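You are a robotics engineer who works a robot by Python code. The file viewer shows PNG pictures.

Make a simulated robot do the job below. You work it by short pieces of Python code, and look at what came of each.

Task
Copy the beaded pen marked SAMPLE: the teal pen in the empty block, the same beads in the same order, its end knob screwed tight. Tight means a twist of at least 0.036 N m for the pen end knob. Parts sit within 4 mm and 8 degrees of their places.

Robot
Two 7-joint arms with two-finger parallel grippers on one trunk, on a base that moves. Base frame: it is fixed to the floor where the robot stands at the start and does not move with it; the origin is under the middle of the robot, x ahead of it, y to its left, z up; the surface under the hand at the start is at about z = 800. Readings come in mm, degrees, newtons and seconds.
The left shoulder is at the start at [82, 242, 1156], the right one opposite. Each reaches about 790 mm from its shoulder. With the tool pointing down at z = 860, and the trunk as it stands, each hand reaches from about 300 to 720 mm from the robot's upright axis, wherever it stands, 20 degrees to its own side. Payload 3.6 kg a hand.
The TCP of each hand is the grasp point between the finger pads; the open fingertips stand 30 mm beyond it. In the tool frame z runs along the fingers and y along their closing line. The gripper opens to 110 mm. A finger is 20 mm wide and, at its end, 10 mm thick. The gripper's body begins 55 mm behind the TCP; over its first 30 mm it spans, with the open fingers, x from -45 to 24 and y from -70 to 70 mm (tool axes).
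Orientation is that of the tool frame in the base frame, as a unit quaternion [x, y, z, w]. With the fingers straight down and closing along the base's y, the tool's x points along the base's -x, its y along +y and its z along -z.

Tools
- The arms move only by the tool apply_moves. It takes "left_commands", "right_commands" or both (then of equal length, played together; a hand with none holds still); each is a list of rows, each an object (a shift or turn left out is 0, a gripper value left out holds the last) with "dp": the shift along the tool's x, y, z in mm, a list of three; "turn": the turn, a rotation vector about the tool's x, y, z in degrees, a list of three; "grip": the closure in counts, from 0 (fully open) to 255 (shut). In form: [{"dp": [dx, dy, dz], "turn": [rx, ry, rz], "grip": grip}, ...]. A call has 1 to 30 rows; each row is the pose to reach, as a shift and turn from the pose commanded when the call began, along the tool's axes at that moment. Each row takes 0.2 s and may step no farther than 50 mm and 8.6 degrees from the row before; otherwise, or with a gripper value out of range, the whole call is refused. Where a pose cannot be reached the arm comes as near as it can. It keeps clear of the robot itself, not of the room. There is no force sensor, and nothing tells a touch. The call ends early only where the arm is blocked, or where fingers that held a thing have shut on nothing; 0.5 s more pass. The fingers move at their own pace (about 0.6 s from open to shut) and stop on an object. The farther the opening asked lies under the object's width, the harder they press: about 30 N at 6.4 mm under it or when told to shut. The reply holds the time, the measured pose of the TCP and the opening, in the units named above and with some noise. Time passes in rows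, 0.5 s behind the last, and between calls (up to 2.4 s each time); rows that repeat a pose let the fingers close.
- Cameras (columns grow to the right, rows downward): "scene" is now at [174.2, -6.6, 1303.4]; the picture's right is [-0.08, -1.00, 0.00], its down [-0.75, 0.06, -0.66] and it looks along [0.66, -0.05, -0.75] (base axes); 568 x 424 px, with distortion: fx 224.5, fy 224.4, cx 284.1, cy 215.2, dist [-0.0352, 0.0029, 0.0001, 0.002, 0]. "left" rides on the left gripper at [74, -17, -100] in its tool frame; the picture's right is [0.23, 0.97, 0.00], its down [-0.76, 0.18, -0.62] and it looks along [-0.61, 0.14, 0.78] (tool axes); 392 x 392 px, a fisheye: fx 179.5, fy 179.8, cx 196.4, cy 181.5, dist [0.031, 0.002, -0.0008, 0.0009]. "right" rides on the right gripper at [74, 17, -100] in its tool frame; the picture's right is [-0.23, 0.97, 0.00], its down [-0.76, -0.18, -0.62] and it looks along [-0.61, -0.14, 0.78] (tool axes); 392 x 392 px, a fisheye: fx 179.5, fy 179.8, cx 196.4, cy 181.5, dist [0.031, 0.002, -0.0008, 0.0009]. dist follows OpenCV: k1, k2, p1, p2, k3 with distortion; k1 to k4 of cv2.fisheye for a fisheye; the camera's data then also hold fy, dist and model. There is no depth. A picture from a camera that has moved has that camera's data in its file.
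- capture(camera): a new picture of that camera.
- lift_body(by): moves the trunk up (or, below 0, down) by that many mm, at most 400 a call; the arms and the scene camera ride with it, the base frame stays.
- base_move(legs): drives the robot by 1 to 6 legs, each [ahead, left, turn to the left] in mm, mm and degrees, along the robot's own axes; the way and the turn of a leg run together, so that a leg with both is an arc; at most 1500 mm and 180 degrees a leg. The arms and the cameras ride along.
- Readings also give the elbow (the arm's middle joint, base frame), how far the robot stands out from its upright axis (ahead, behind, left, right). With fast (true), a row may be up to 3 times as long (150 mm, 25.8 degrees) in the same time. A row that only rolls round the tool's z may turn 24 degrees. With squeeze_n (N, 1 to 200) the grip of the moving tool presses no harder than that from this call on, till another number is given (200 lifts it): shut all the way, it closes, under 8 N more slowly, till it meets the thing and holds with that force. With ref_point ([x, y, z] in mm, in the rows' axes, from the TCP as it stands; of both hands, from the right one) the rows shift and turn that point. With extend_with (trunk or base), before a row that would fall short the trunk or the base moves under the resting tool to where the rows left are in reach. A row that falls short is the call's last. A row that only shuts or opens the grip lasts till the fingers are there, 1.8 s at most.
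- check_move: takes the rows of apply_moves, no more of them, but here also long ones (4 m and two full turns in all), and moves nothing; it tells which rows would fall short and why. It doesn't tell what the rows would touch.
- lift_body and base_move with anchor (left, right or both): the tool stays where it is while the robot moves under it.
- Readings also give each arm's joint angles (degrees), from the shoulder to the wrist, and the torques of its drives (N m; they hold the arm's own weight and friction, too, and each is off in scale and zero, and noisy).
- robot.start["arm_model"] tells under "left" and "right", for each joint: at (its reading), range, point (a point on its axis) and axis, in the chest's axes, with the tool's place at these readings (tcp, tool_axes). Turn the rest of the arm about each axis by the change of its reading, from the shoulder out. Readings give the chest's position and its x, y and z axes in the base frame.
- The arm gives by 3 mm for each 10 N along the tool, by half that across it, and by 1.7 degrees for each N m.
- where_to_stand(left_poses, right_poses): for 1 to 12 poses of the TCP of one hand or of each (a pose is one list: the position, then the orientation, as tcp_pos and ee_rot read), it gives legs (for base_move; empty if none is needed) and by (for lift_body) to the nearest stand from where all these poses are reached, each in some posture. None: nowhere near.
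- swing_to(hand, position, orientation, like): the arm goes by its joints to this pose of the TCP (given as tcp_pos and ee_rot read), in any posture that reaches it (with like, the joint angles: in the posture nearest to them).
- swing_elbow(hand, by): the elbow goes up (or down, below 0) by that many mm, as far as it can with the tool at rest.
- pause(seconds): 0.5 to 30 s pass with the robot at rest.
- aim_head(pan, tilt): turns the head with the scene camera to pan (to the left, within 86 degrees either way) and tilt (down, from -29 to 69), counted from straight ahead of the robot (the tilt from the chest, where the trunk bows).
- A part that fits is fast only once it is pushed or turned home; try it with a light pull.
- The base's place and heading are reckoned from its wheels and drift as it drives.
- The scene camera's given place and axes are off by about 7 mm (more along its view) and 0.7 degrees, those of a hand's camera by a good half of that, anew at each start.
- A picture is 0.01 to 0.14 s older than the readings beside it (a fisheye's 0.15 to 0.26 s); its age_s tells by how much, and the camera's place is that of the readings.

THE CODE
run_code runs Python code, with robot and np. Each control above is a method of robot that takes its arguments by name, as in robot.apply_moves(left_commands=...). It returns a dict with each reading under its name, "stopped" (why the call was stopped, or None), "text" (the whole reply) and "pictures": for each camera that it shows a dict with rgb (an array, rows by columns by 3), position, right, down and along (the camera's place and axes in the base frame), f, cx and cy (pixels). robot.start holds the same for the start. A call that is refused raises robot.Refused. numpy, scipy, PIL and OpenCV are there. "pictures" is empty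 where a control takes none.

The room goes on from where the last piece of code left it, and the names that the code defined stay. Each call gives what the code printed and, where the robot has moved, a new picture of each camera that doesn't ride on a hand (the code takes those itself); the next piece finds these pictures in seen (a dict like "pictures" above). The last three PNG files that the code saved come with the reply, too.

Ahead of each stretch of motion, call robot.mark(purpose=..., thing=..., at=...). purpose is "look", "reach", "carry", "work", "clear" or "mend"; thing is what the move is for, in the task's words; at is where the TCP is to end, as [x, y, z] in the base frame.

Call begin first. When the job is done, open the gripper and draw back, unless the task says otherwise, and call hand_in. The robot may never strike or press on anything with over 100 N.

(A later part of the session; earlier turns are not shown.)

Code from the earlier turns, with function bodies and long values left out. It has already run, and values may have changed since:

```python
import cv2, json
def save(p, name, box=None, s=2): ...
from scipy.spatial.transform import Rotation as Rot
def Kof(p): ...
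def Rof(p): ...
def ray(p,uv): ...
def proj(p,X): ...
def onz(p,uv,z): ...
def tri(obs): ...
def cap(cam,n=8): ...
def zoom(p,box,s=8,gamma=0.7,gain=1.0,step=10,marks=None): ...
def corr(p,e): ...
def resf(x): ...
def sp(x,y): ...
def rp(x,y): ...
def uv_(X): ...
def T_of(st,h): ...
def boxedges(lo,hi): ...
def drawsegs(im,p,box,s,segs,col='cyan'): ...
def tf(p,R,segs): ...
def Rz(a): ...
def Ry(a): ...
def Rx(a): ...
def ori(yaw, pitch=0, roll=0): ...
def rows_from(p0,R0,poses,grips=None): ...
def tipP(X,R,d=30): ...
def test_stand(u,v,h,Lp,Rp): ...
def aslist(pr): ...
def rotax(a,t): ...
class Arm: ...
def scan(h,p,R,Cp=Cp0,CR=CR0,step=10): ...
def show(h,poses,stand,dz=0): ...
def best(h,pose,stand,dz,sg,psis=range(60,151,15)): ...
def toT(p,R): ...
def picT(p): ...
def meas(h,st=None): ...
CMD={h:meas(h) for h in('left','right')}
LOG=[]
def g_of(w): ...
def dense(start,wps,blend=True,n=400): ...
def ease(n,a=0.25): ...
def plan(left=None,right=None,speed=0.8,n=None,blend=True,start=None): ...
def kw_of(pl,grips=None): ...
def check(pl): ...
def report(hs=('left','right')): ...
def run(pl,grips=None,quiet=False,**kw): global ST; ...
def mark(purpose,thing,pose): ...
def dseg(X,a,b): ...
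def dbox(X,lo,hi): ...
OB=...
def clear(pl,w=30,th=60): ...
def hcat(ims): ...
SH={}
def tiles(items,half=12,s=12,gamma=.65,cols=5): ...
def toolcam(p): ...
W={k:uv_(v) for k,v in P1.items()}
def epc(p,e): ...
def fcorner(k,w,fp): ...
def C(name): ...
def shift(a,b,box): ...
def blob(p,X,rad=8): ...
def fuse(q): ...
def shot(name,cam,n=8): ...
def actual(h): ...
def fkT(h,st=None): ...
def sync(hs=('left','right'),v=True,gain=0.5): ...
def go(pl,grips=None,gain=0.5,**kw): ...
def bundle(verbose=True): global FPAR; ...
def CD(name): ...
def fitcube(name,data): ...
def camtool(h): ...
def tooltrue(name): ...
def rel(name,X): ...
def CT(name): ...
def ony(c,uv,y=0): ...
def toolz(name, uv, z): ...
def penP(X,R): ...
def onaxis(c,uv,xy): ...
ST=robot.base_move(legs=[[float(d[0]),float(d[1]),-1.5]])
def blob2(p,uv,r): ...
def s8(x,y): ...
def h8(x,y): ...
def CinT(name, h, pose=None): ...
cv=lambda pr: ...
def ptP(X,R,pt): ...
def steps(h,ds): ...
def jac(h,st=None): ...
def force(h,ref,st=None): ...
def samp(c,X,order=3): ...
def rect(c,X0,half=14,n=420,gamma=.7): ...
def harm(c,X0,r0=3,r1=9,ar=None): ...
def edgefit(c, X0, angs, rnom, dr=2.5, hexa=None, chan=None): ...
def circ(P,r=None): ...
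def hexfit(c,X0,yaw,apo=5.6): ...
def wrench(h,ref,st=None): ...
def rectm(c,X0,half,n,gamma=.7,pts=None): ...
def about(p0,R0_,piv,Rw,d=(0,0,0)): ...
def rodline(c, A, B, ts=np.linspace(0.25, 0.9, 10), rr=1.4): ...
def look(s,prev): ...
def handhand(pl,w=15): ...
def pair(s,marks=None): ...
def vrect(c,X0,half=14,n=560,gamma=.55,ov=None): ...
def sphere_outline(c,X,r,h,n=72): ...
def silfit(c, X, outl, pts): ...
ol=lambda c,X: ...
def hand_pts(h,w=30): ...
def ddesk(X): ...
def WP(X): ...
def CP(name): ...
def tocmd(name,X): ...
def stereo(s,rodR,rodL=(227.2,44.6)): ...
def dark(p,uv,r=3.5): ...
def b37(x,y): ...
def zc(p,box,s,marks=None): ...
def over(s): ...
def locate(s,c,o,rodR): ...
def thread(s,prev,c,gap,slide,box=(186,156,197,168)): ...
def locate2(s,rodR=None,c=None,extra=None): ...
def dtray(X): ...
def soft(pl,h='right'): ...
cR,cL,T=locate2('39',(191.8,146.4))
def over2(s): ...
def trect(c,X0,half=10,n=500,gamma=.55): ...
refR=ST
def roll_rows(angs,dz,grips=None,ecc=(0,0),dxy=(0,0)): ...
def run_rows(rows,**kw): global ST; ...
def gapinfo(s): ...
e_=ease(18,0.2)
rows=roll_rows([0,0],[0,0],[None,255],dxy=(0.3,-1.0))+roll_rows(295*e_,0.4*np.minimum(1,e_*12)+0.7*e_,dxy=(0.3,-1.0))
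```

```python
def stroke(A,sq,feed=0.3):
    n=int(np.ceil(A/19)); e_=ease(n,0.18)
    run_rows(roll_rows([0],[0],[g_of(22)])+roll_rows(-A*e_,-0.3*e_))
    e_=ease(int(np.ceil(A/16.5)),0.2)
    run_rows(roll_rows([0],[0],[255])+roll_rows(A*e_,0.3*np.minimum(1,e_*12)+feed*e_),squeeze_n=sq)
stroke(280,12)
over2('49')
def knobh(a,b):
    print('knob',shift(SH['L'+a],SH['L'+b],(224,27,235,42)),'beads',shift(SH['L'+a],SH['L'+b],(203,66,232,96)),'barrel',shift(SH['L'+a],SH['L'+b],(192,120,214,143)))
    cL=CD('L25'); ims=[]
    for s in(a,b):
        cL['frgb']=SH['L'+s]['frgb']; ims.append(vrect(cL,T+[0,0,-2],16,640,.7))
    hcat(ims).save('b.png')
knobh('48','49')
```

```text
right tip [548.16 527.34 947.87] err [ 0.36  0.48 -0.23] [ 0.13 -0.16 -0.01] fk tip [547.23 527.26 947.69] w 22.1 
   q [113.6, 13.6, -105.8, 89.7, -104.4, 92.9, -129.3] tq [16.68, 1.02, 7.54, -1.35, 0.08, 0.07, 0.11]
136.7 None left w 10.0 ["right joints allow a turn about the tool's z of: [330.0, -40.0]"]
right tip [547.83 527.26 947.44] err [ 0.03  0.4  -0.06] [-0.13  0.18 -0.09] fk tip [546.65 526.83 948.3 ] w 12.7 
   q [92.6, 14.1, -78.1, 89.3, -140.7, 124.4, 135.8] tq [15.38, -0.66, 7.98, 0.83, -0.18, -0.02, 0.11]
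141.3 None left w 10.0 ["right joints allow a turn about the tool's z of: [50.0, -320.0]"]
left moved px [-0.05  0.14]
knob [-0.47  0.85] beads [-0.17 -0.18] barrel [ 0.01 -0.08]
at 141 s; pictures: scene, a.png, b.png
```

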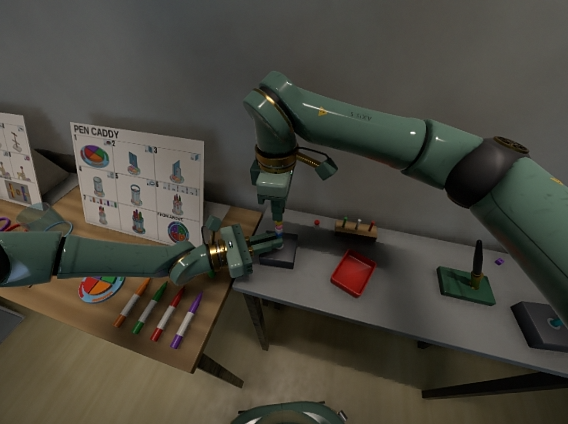

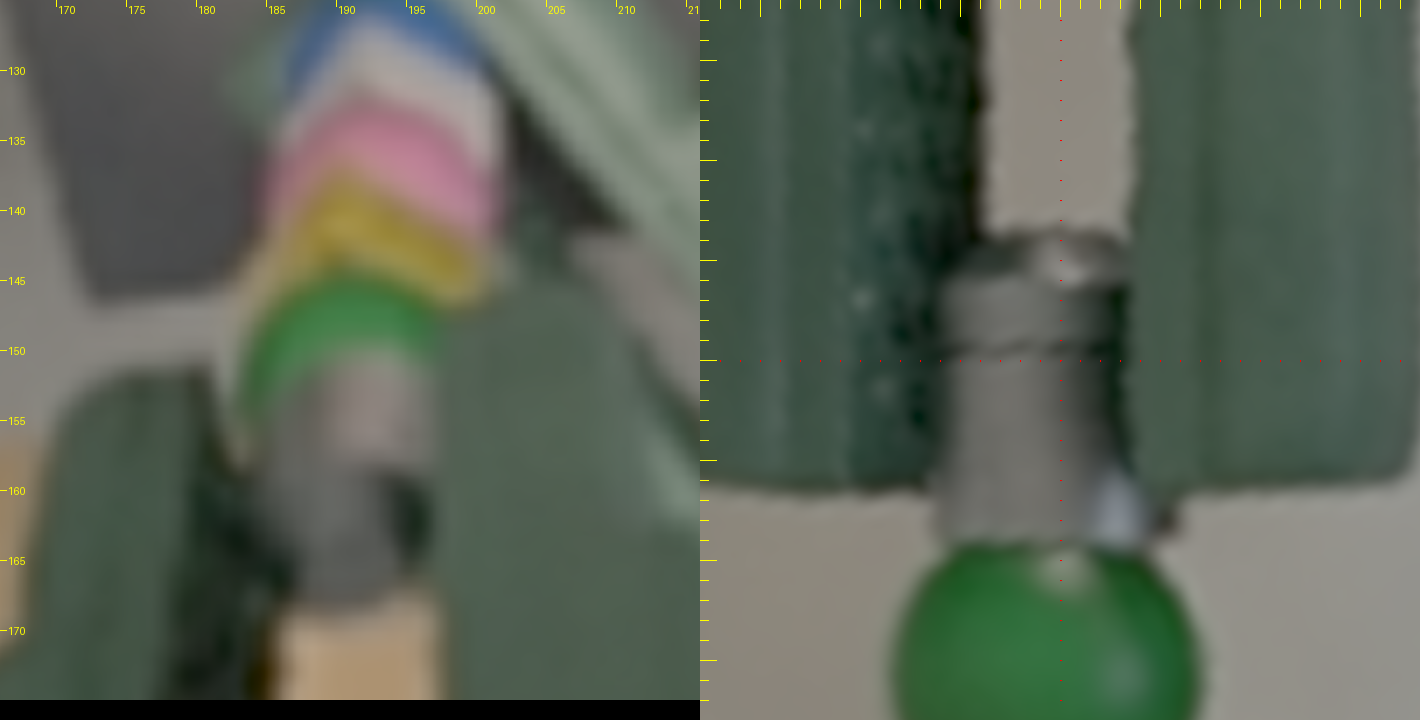

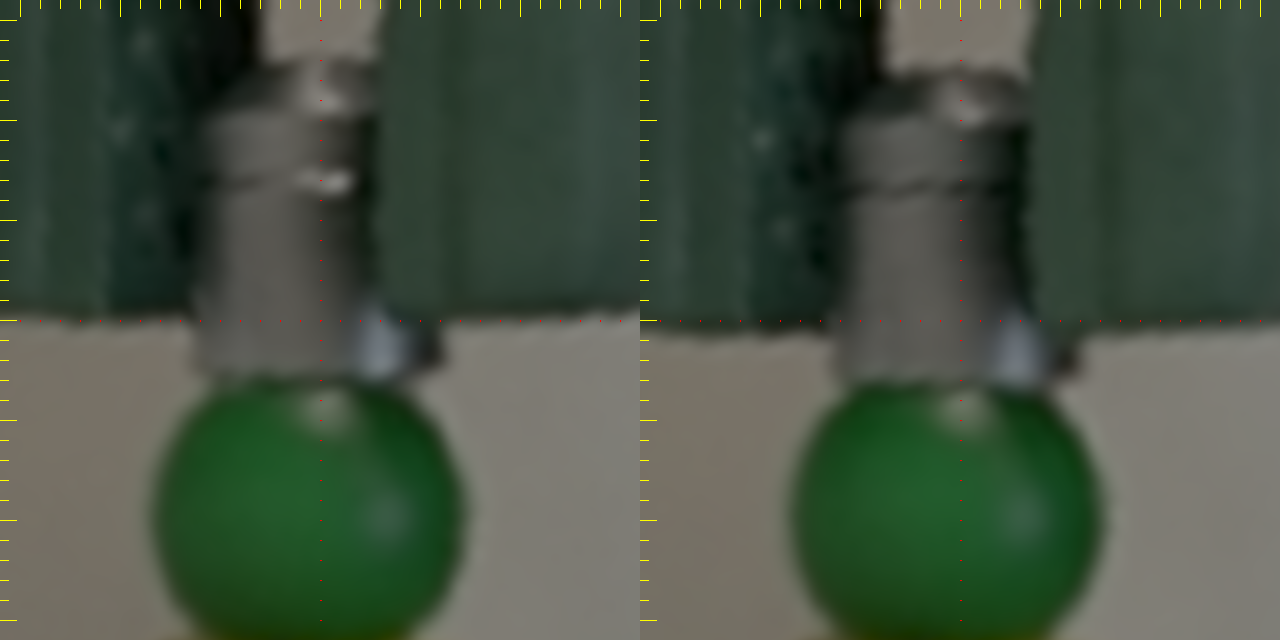

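```python
for i in range(3):
    run_rows(roll_rows([6,13],[0,0]))
over2('50'); knobh('49','50')
```

```text
right tip [547.54 527.22 947.7 ] err [-0.26  0.36  0.2 ] [-0.16  0.25  0.13] fk tip [546.93 526.58 948.24] w 12.7 
   q [91.4, 13.8, -76.5, 89.2, -143.3, 126.6, 147.1] tq [15.93, -0.26, 7.51, 0.9, 0.03, -0.16, 0.05]
142.1 None left w 10.0 ["right joints allow a turn about the tool's z of: [30.0, -330.0]"]
right tip [547.55 526.94 947.2 ] err [-0.26  0.08 -0.3 ] [-0.27  0.01 -0.23] fk tip [546.64 527.14 948.19] w 12.7 
   q [90.1, 13.4, -74.8, 89.3, -146.3, 128.9, 158.8] tq [16.08, -0.55, 7.46, 1.26, -0.11, -0.17, 0.06]
143.1 None left w 10.0 ["right joints allow a turn about the tool's z of: [20.0, -350.0]"]
right tip [547.76 526.93 947.64] err [-0.04  0.07  0.14] [-0.3   0.03 -0.31] fk tip [547.21 526.49 947.93] w 12.7 
   q [88.8, 13.1, -73.1, 89.2, -149.2, 131.3, 170.1] tq [15.52, -0.93, 7.91, 1.38, -0.16, -0.06, 0.12]
143.8 None left w 10.0 ["right joints allow a turn about the tool's z of: [10.0, -360.0]"]
left moved px [-0.14  0.26]
Traceback (most recent call last):
  File "code89", line 4, in <module>
    over2('50'); knobh('49','50')
                 ~~~~~^^^^^^^^^^^
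  File "code88", line 10, in knobh
    print('knob',shift(SH['L'+a],SH['L'+b],(224,27,235,42)),'beads',shift(SH['L'+a],SH['L'+b],(203,66,232,96)),'barrel',shift(SH['L'+a],SH['L'+b],(192,120,214,143)))
                 ~~~~~^^^^^^^^^^^^^^^^^^^^^^^^^^^^^^^^^^^^^
  File "code17", line 7, in shift
    return cv2.findTransformECC(A,B,np.eye(2,3,dtype=np.float32),cv2.MOTION_TRANSLATION,(3,100,1e-6),None,1)[1][:,2]
           ~~~~~~~~~~~~~~~~~~~~^^^^^^^^^^^^^^^^^^^^^^^^^^^^^^^^^^^^^^^^^^^^^^^^^^^^^^^^^^^^^^^^^^^^^^^^^^^^^
cv2.error: OpenCV(4.12.0) /io/opencv/modules/video/src/ecc.cpp:589: error: (-7:Iterations do not converge) The algorithm stopped before its convergence. The correlation is going to be minimized. Images may be uncorrelated or non-overlapped in function 'findTransformECC'
at 144 s; pictures: scene, a.png
```

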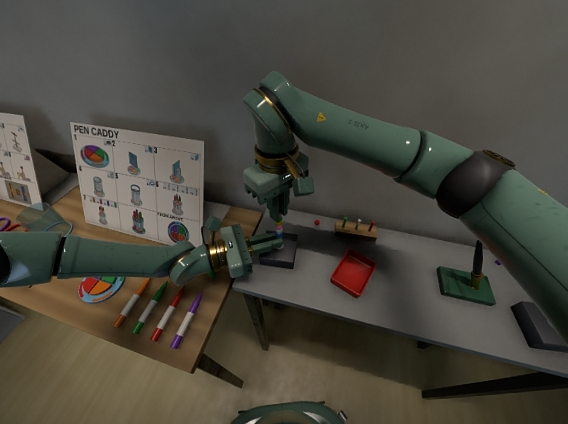

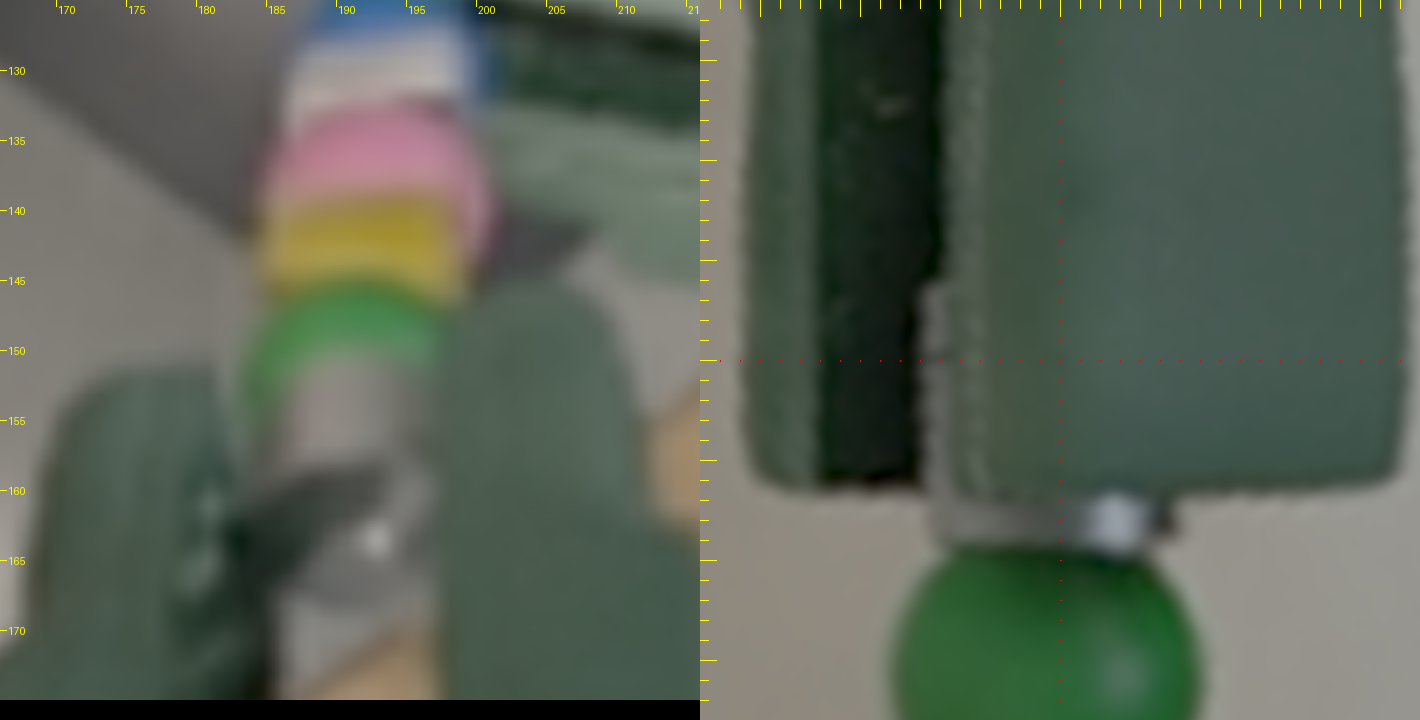

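```python
e_=ease(14,0.18)
run_rows(roll_rows([0],[0],[g_of(22)])+roll_rows(-259*e_,-0.4*e_))
run_rows(roll_rows([0],[0],[255]),squeeze_n=15)
over2('51')
e_=ease(14,0.2)
run_rows(roll_rows(220*e_,0.3*e_))
over2('52'); knobh('49','52')
```

```text
right tip [548.14 527.08 947.59] err [ 0.33  0.22 -0.31] [-0.13  0.01  0.13] fk tip [546.44 526.83 948.23] w 22.6 
   q [111.0, 14.0, -102.3, 89.5, -108.6, 96.9, -70.8] tq [16.52, 0.19, 8.07, -0.99, 0.04, 0.1, 0.17]
147.4 None left w 10.0 ["right joints allow a turn about the tool's z of: [270.0, -100.0]"]
right tip [547.85 527.08 947.71] err [ 0.05  0.22 -0.19] [-0.18  0.12 -0.24] fk tip [546.97 526.39 948.44] w 11.9 
   q [111.0, 14.0, -102.3, 89.3, -108.5, 97.1, -70.4] tq [16.98, 0.42, 8.05, -0.94, -0.06, -0.05, 0.11]
148.4 None left w 10.0 ["right joints allow a turn about the tool's z of: [270.0, -100.0]"]
left moved px [-0.   -0.24]
right tip [547.53 526.95 947.23] err [-0.27  0.09 -0.37] [-0.22  0.09  0.09] fk tip [548.88 527.09 948.86] w 12.5 
   q [93.0, 14.3, -78.9, 89.3, -139.7, 123.4, 136.3] tq [15.45, -0.87, 7.7, 0.57, -0.14, -0.02, 0.19]
151.6 None left w 10.0 ["right joints allow a turn about the tool's z of: [50.0, -320.0]"]
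left moved px [-0.4   0.16]
knob [0.93 0.28] beads [-0.05  0.24] barrel [-0.08  0.02]
at 152 s; pictures: scene, a.png, b.png
```

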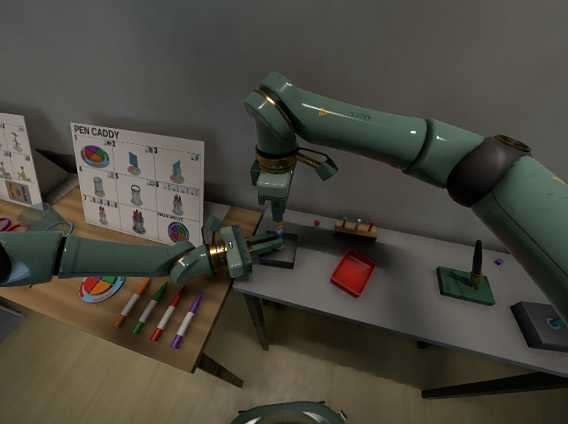

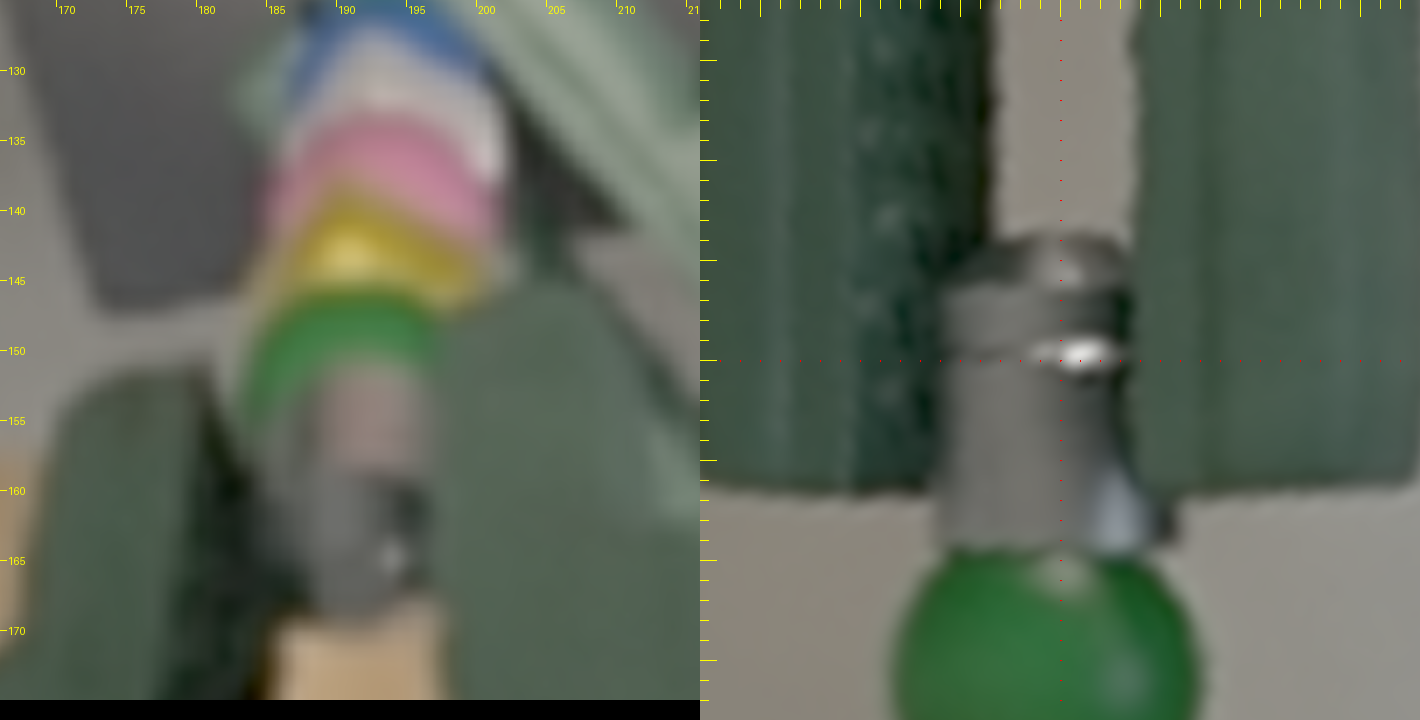

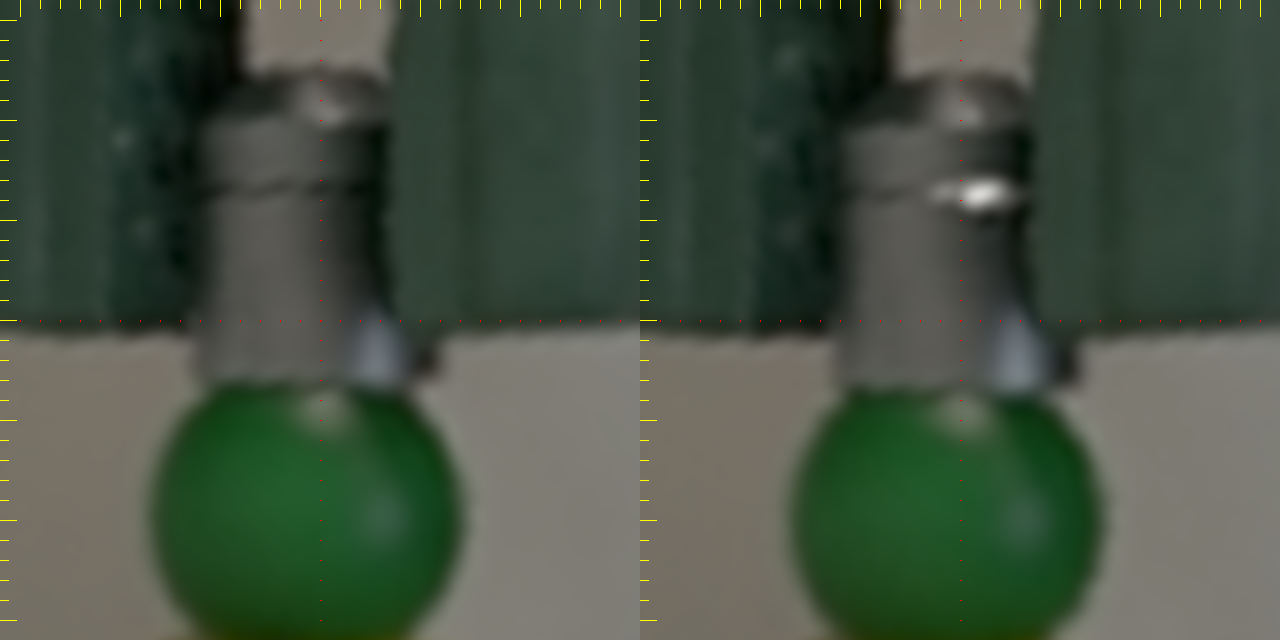

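```python
g=lambda s:cv2.cvtColor(SH[s]['frgb'].astype(np.float32),cv2.COLOR_RGB2GRAY)
for s in('41','45','46','47','48','49','50','51','52'):
    out=[]
    for box in((298,80,322,118),(275,66,298,104),(335,145,385,195),(150,119,166,135),(235,150,290,175),(125,172,150,192)):
        try: out.append(shift(SH['L47'],SH['L'+s],box))
        except cv2.error: out.append(np.array([np.nan]*2))
    print(s,np.array(out)[:,0],np.array(out)[:,1],SH['L'+s]['st']['right_joint torques'][6],SH['L'+s]['st']['left_joint torques'])
cL=CD('L25')
for s in('48','49','51','52'):
    cL['frgb']=SH['L'+s]['frgb']; z=np.linspace(8,13,201); r=np.cross(T-cL['position'],[0,0,1.]); r/=np.linalg.norm(r)
    I=samp(cL,T+z[None,:,None]*np.array([0,0,1.])+np.linspace(-2,1,7)[:,None,None]*r).mean((0,2)); G=np.clip(np.gradient(I),0,None)**3; zt_=(G*z).sum()/G.sum()
    z=np.linspace(-8,-3,201); I=samp(cL,T+z[None,:,None]*np.array([0,0,1.])+np.linspace(-4,-1.5,7)[:,None,None]*r).mean(0)[:,0]; G=np.clip(np.gradient(I),0,None)**3
    print(s,'knob top',round(zt_,2),'bottom',round((G*z).sum()/G.sum(),2),[shift(SH['L47'],SH['L'+s],b)[1].round(2) for b in((205,58,235,76),(200,84,230,98),(195,104,225,118),(190,124,214,143))])
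```

```text
41 [  nan  0.09 -0.02 -0.62 -0.28 -0.05] [  nan -0.32 -0.16 -0.54 -0.13 -0.15] 0.06 [12.55, 0.05, 5.83, 1.26, 0.18, -0.61, 0.0]
45 [-0.09 -0.03 -0.04  0.06 -0.06  0.  ] [ 0.    0.03 -0.   -0.04  0.01 -0.05] 0.11 [12.73, 1.06, 5.29, 1.5, 0.16, -0.41, -0.03]
46 [-0.13 -0.03 -0.13 -0.34 -0.17 -0.06] [ 0.22  0.12  0.22 -0.24  0.08 -0.1 ] 0.13 [13.3, 1.06, 5.18, 1.79, 0.18, -0.42, 0.08]
47 [-0.  0.  0. -0.  0. -0.] [-0. -0.  0. -0. -0. -0.] 0.11 [13.09, 1.11, 5.14, 1.59, 0.12, -0.37, 0.02]
48 [-0.14 -0.1   0.09 -0.4  -0.06 -0.08] [-0.22 -0.17 -0.28  0.17 -0.06  0.17] 0.1 [13.14, 1.51, 5.41, 1.33, 0.34, -0.33, 0.07]
49 [-0.09 -0.04  0.05 -0.41 -0.18 -0.24] [0.01 0.06 0.04 0.13 0.09 0.06] 0.11 [12.68, 1.12, 4.65, 2.01, 0.05, -0.32, 0.0]
50 [-0.18 -0.2   0.   -0.52 -0.34 -0.27] [ 0.04  0.05  0.1   0.06  0.08 -0.05] 0.12 [12.8, 0.62, 4.84, 1.87, 0.1, -0.44, -0.08]
51 [ 0.05  0.01  0.07 -0.24 -0.16 -0.33] [-0.35 -0.31 -0.3  -0.11 -0.13  0.05] 0.11 [12.54, 0.72, 5.1, 1.57, 0.12, -0.37, -0.03]
52 [-0.47 -0.43 -0.36 -0.69 -0.55 -0.43] [-0.16 -0.06 -0.23  0.08 -0.1  -0.1 ] 0.19 [12.72, 0.37, 5.15, 1.94, 0.09, -0.52, -0.08]
48 knob top 10.4 bottom -4.76 [np.float32(-0.43), np.float32(-0.39), np.float32(-0.18), np.float32(-0.04)]
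49 knob top 10.67 bottom -5.05 [np.float32(-0.5), np.float32(-0.46), np.float32(-0.03), np.float32(-0.07)]
51 knob top 9.22 bottom -5.13 [np.float32(-0.41), np.float32(-0.06), np.float32(-0.05), np.float32(-0.13)]
52 knob top 10.43 bottom -5.43 [np.float32(-0.24), np.float32(-0.42), np.float32(-0.08), np.float32(-0.09)]
at 152 s; pictures: none, as the robot has not moved
```

```python
e_=ease(12,0.18)
run_rows(roll_rows([0],[0],[g_of(22)])+roll_rows(-200*e_,-0.3*e_))
over2('53')
run_rows(roll_rows([0],[0],[255]),squeeze_n=15)
over2('54')
e_=ease(13,0.2)
run_rows(roll_rows(200*e_,0.3*e_))
over2('55'); knobh('52','55')
def farshift(ss):
  for s in ss:
    out=[shift(SH['L47'],SH['L'+s],box) for box in((298,80,322,118),(275,66,298,104),(335,145,385,195),(150,119,166,135),(235,150,290,175),(125,172,150,192))]
    print(s,np.array(out)[:,0],np.array(out)[:,1],SH['L'+s]['st']['right_joint torques'][6])
farshift(('51','52','53','54','55'))
ims=[]
for s in('48','49','51','52','53','54','55'):
    cL['frgb']=SH['L'+s]['frgb']; z=np.linspace(-8,-3,201); I=samp(cL,T+z[None,:,None]*np.array([0,0,1.])+np.linspace(-4,-1.5,7)[:,None,None]*r).mean(0)[:,0]; G=np.clip(np.gradient(I),0,None)**3
    print(s,'bottom',round((G*z).sum()/G.sum(),2)); ims.append(vrect(cL,T+[0,0,2],12,720,.7).crop((200,0,400,720)))
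hcat(ims).save('c.png')
```

```text
right tip [547.65 528.01 947.51] err [-0.16  1.15 -0.39] [-0.08 -0.08  0.09] fk tip [546.52 526.76 948.7 ] w 22.6 
   q [109.6, 14.3, -100.6, 89.5, -110.8, 98.6, -51.0] tq [15.77, 1.19, 7.91, -0.59, -0.02, 0.0, 0.14]
154.8 None left w 10.0 ["right joints allow a turn about the tool's z of: [250.0, -120.0]"]
left moved px [ 0.03 -0.03]
right tip [547.34 527.87 948.3 ] err [-0.47  1.01  0.4 ] [-0.11  0.07  0.11] fk tip [546.61 526.96 949.05] w 11.9 
   q [109.6, 14.2, -100.6, 89.2, -110.6, 98.7, -51.3] tq [15.69, 0.48, 7.45, -0.89, -0.16, -0.13, 0.11]
155.8 None left w 10.0 ["right joints allow a turn about the tool's z of: [250.0, -120.0]"]
left moved px [ 0.12 -0.03]
right tip [547.69 528.18 948.63] err [-0.12  1.32  1.03] [0.06 0.02 0.16] fk tip [547.63 527.44 947.21] w 12.1 
   q [92.6, 14.2, -78.6, 89.5, -140.2, 123.5, 136.4] tq [16.04, -0.81, 7.23, 0.81, -0.14, -0.03, 0.21]
158.8 None left w 10.0 ["right joints allow a turn about the tool's z of: [50.0, -320.0]"]
left moved px [-0.3   0.14]
knob [-0.07 -0.06] beads [0.01 0.05] barrel [-0.09  0.08]
51 [ 0.05  0.01  0.07 -0.24 -0.16 -0.33] [-0.35 -0.31 -0.3  -0.11 -0.13  0.05] 0.11
52 [-0.47 -0.43 -0.36 -0.69 -0.55 -0.43] [-0.16 -0.06 -0.23  0.08 -0.1  -0.1 ] 0.19
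53 [-0.21 -0.14 -0.11 -0.24 -0.29 -0.52] [-0.01 -0.15  0.08  0.07 -0.03 -0.09] 0.14
54 [-0.25 -0.16 -0.01 -0.1  -0.27 -0.47] [ 0.12  0.01  0.12  0.02  0.01 -0.15] 0.11
55 [-0.44 -0.5  -0.35 -0.59 -0.5  -0.27] [-0.04  0.15 -0.14  0.01 -0.11 -0.07] 0.21
48 bottom -4.76
49 bottom -5.05
51 bottom -5.13
52 bottom -5.43
53 bottom -5.41
54 bottom -5.42
55 bottom -5.44
at 159 s; pictures: scene, a.png, b.png, c.png
```

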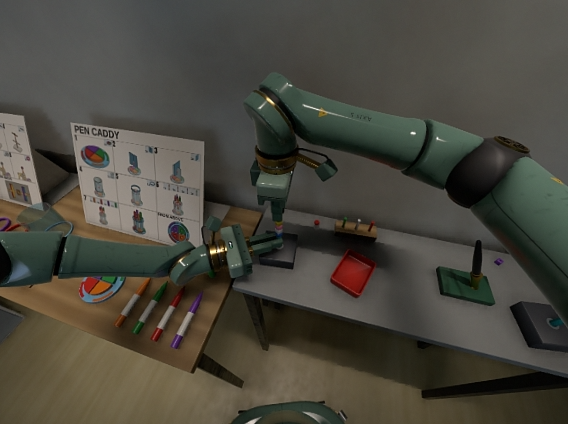

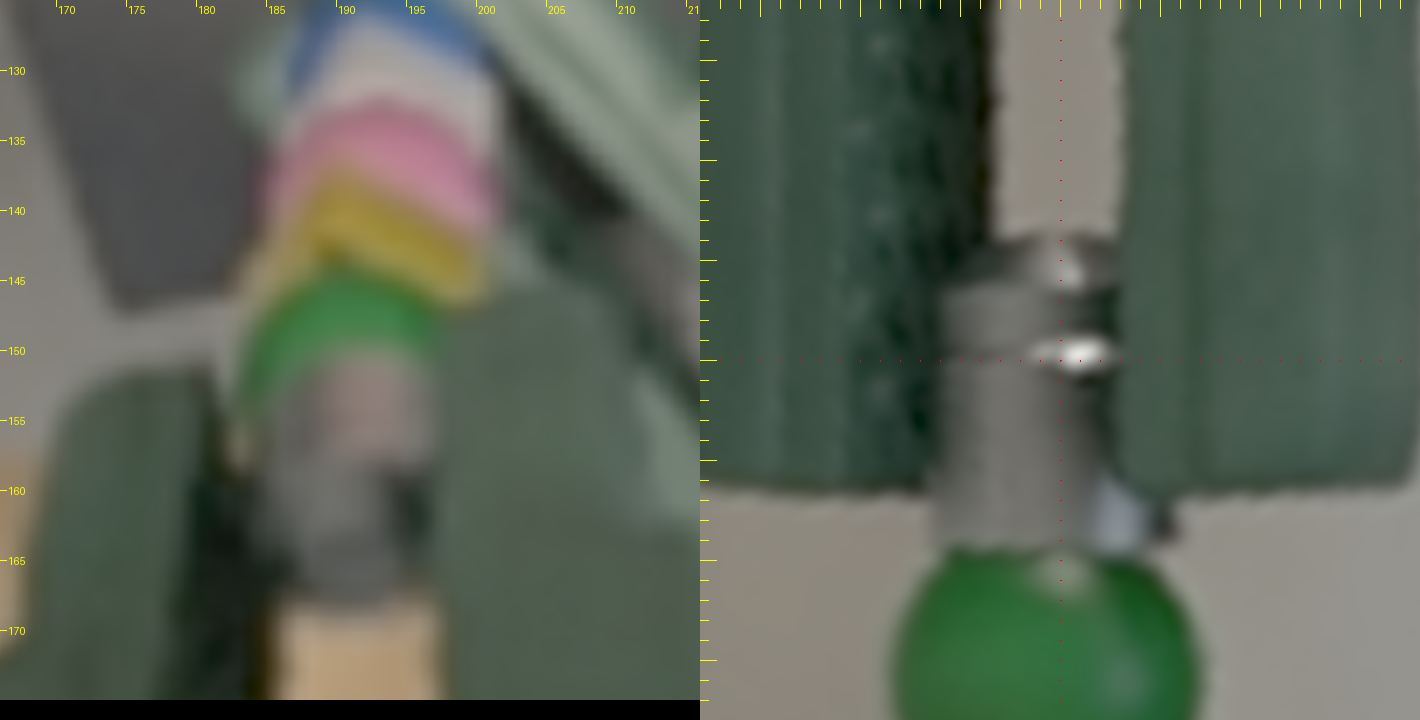

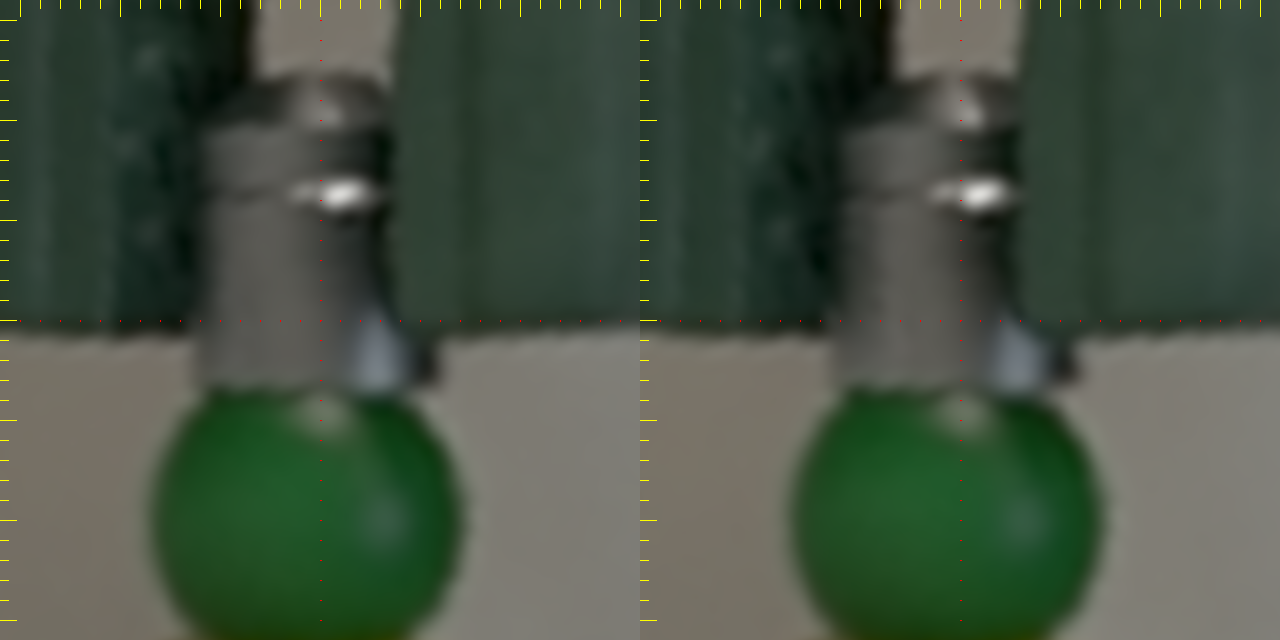

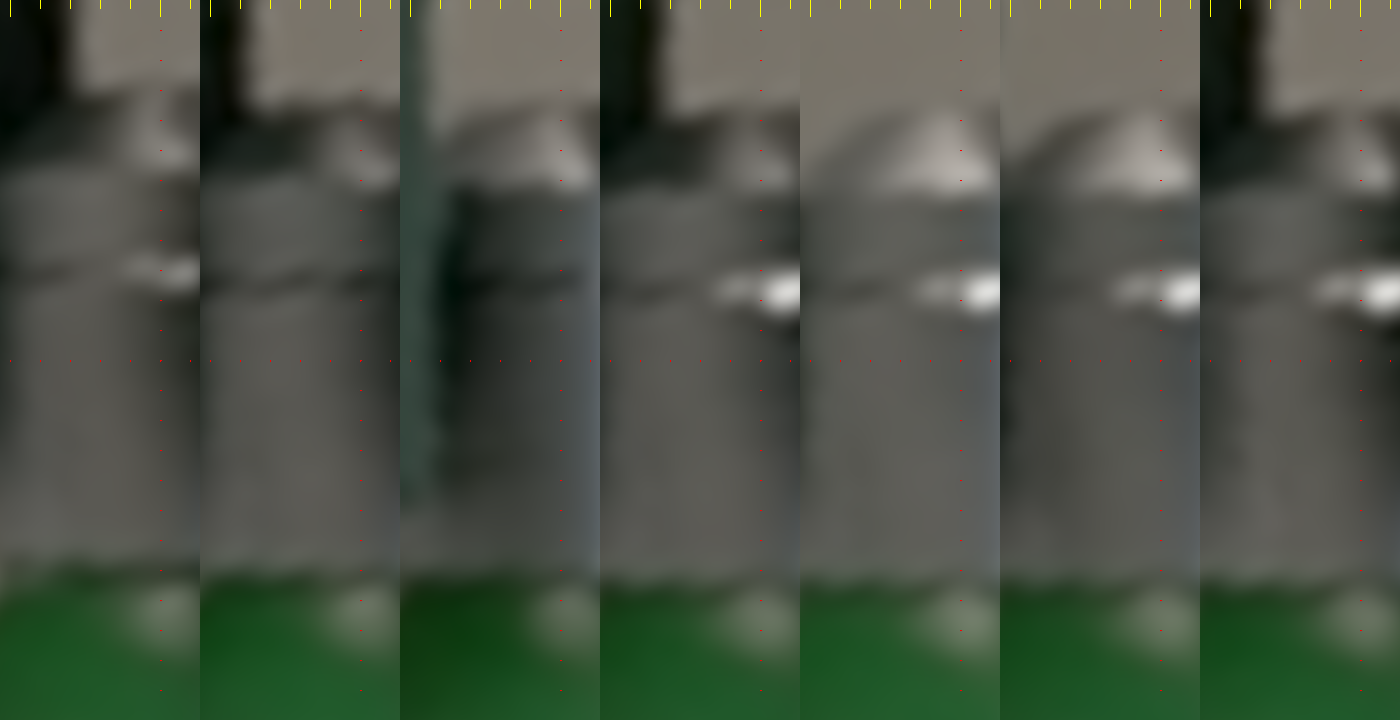

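```python
pr,Rr=CMD['right']; pl_,Rl=CMD['left']; back=-Rl[:,2].copy(); back[2]=0; back/=np.linalg.norm(back)
OB['beads']=lambda X:dseg(X,(548,525.5,880),(548,526,953))-8.5
wr=[(pr+[0,0,45],Rr),(pr+[-30,-130,100],Rr)]; wl=[(pl_+35*back+[0,0,3],Rl),(pl_+35*back+[-70,25,55],Rl)]
pl=plan(left=wl,right=wr,n=9); clear(plan(left=wl,right=wr,n=50),34)
pl={h:[CMD[h]]+v for h,v in pl.items()}
r_=robot.check_move(**kw_of(pl)); print(r_['text']); assert r_['text'].startswith('every')
mark('clear','finished beaded pen',wr[-1])
go(pl,{h:[g_of(34)]+[None]*5+[g_of(60),g_of(85),0,0] for h in pl},gain=0)
shot('L60','left'); shot('S60','scene')
zoom(SH['L60'],(100,40,340,240),5,step=20).save('a.png')
c=C('L60'); X0=np.array([547.7,525.3,898.])
c6=CD('L6'); X6=np.r_[W['shole'][:2],898+W['shole'][2]-835.7]
hcat([vrect(c,X0,75,900).crop((300,0,600,900)),vrect(c6,X6,75,900).crop((300,0,600,900)),vrect(C('S60'),X0,75,900).crop((300,0,600,900))]).save('b.png')
for nm,box in(('desk pen',(468,234,488,290)),('desk base',(432,262,462,302)),('sample',(510,298,566,350)),('tray',(328,244,378,300)),('rack',(330,214,380,244)),('purple',(490,253,507,269)),('red',(309,215,323,229)),('block',(283,255,300,272))):
    try: print(nm,shift(SH['S8'],SH['S60'],box))
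    except cv2.error: print(nm,'?')
```

```text
left 50 clear {'block': (11.1, 0), 'sign': (36.5, 19), 'rod': (17.2, 0), 'beads': (10.5, 0)}
right 50 clear {'rod': (15.3, 0), 'beads': (8.4, 0)}
every row is in reach
left tip [458.71 577.13 915.76] err [ 0.26  0.22 -0.16] [0.02 0.14 0.23] fk tip [458.11 577.47 916.1 ] w 109.6 
   q [92.1, 53.5, -126.3, 117.4, -109.0, -32.7, 8.3] tq [10.22, 0.67, 5.57, 2.21, 0.04, -0.95, 0.08]
right tip [ 516.74  396.5  1047.55] err [-1.06 -0.36 -0.05] [ 0.12 -0.19  0.02] fk tip [ 515.75  396.35 1048.27] w 109.4 
   q [102.8, 36.1, -71.8, 115.2, -130.3, 135.8, 135.5] tq [13.31, -0.33, 7.08, -0.78, -0.01, 0.05, 0.04]
t 161.5 stopped None chest [273.4, 322.5, 1160.0]
desk pen [0.05 0.3 ]
desk base [-0.13  0.5 ]
sample [-0.03  0.2 ]
tray [-0.05  0.22]
rack [-0.28  1.15]
purple [0.06 0.17]
red [-0.28 -0.12]
block [0.32 0.47]
at 162 s; pictures: scene, a.png, b.png
```

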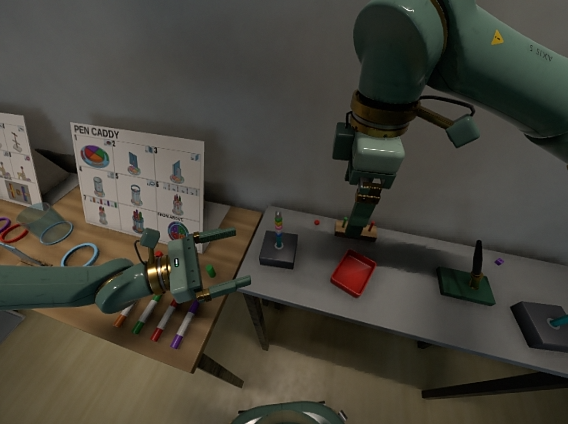

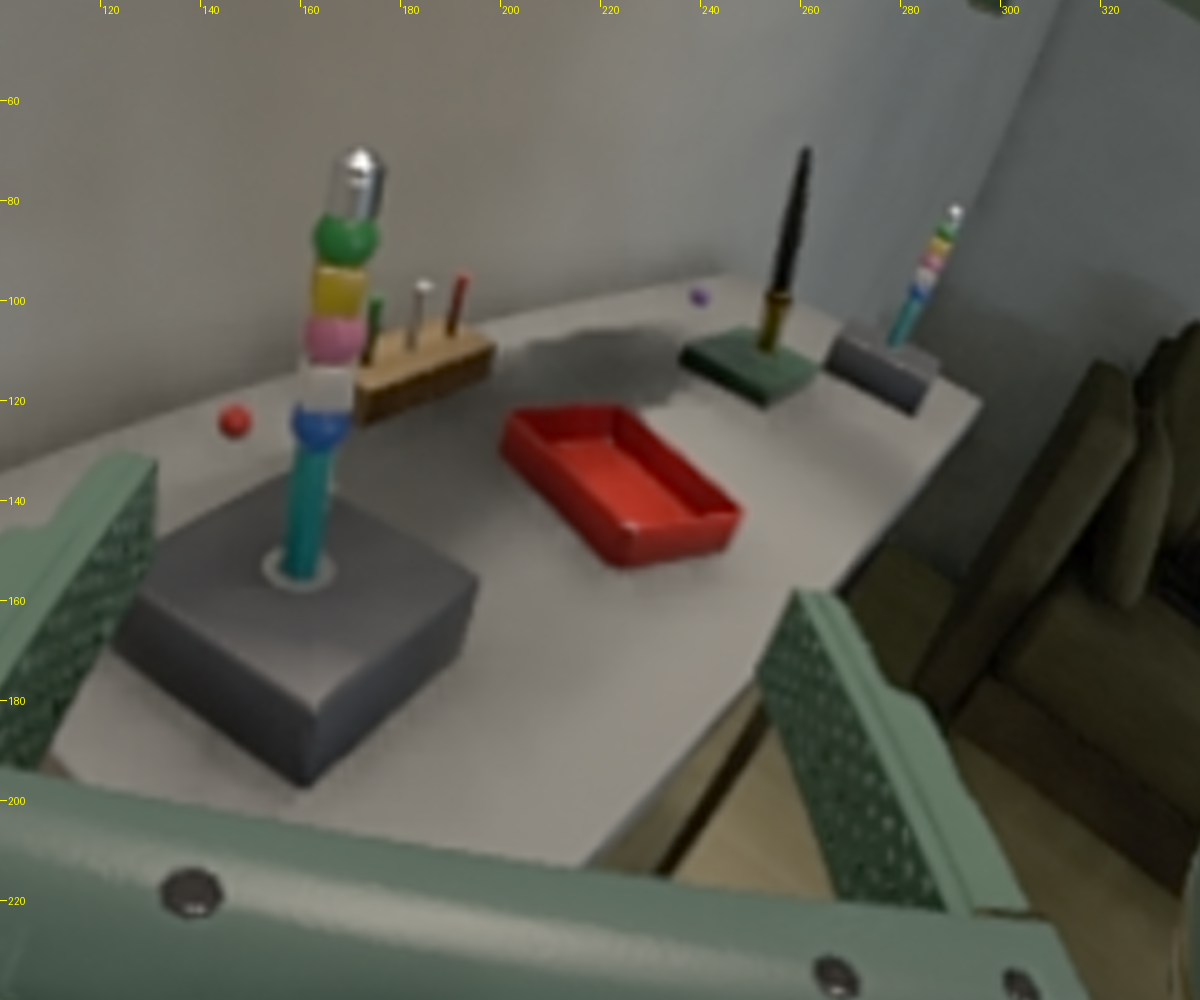

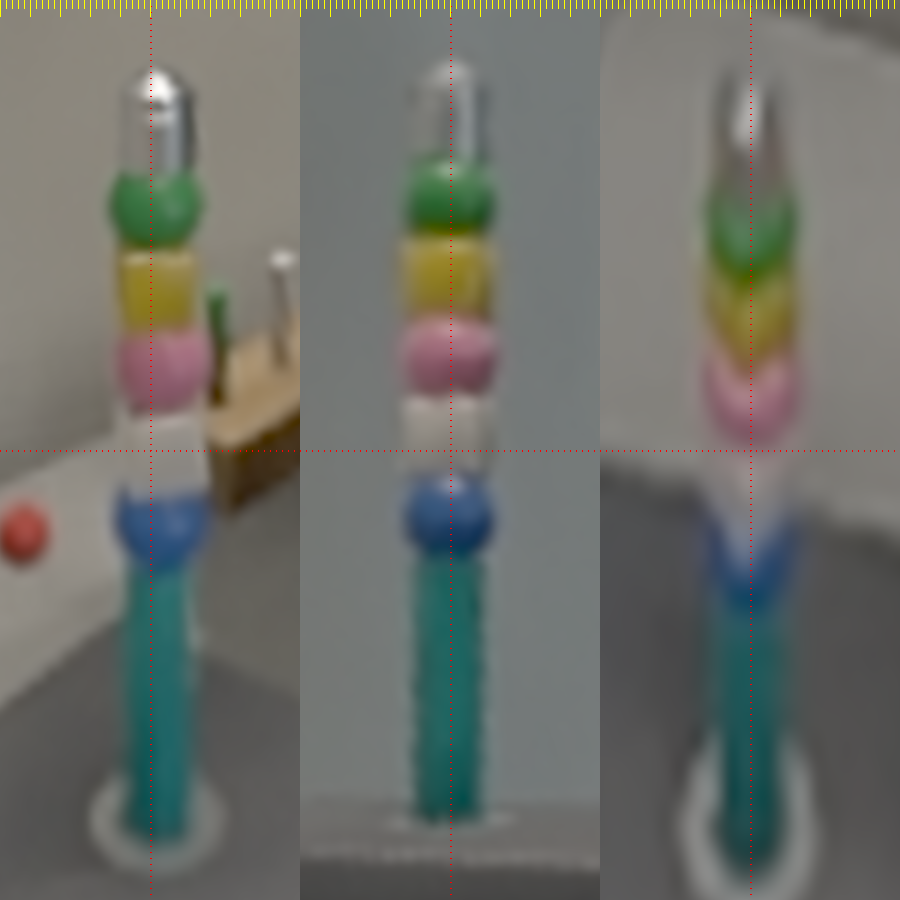

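Request:
hand_in()

```text
Handed in.
```

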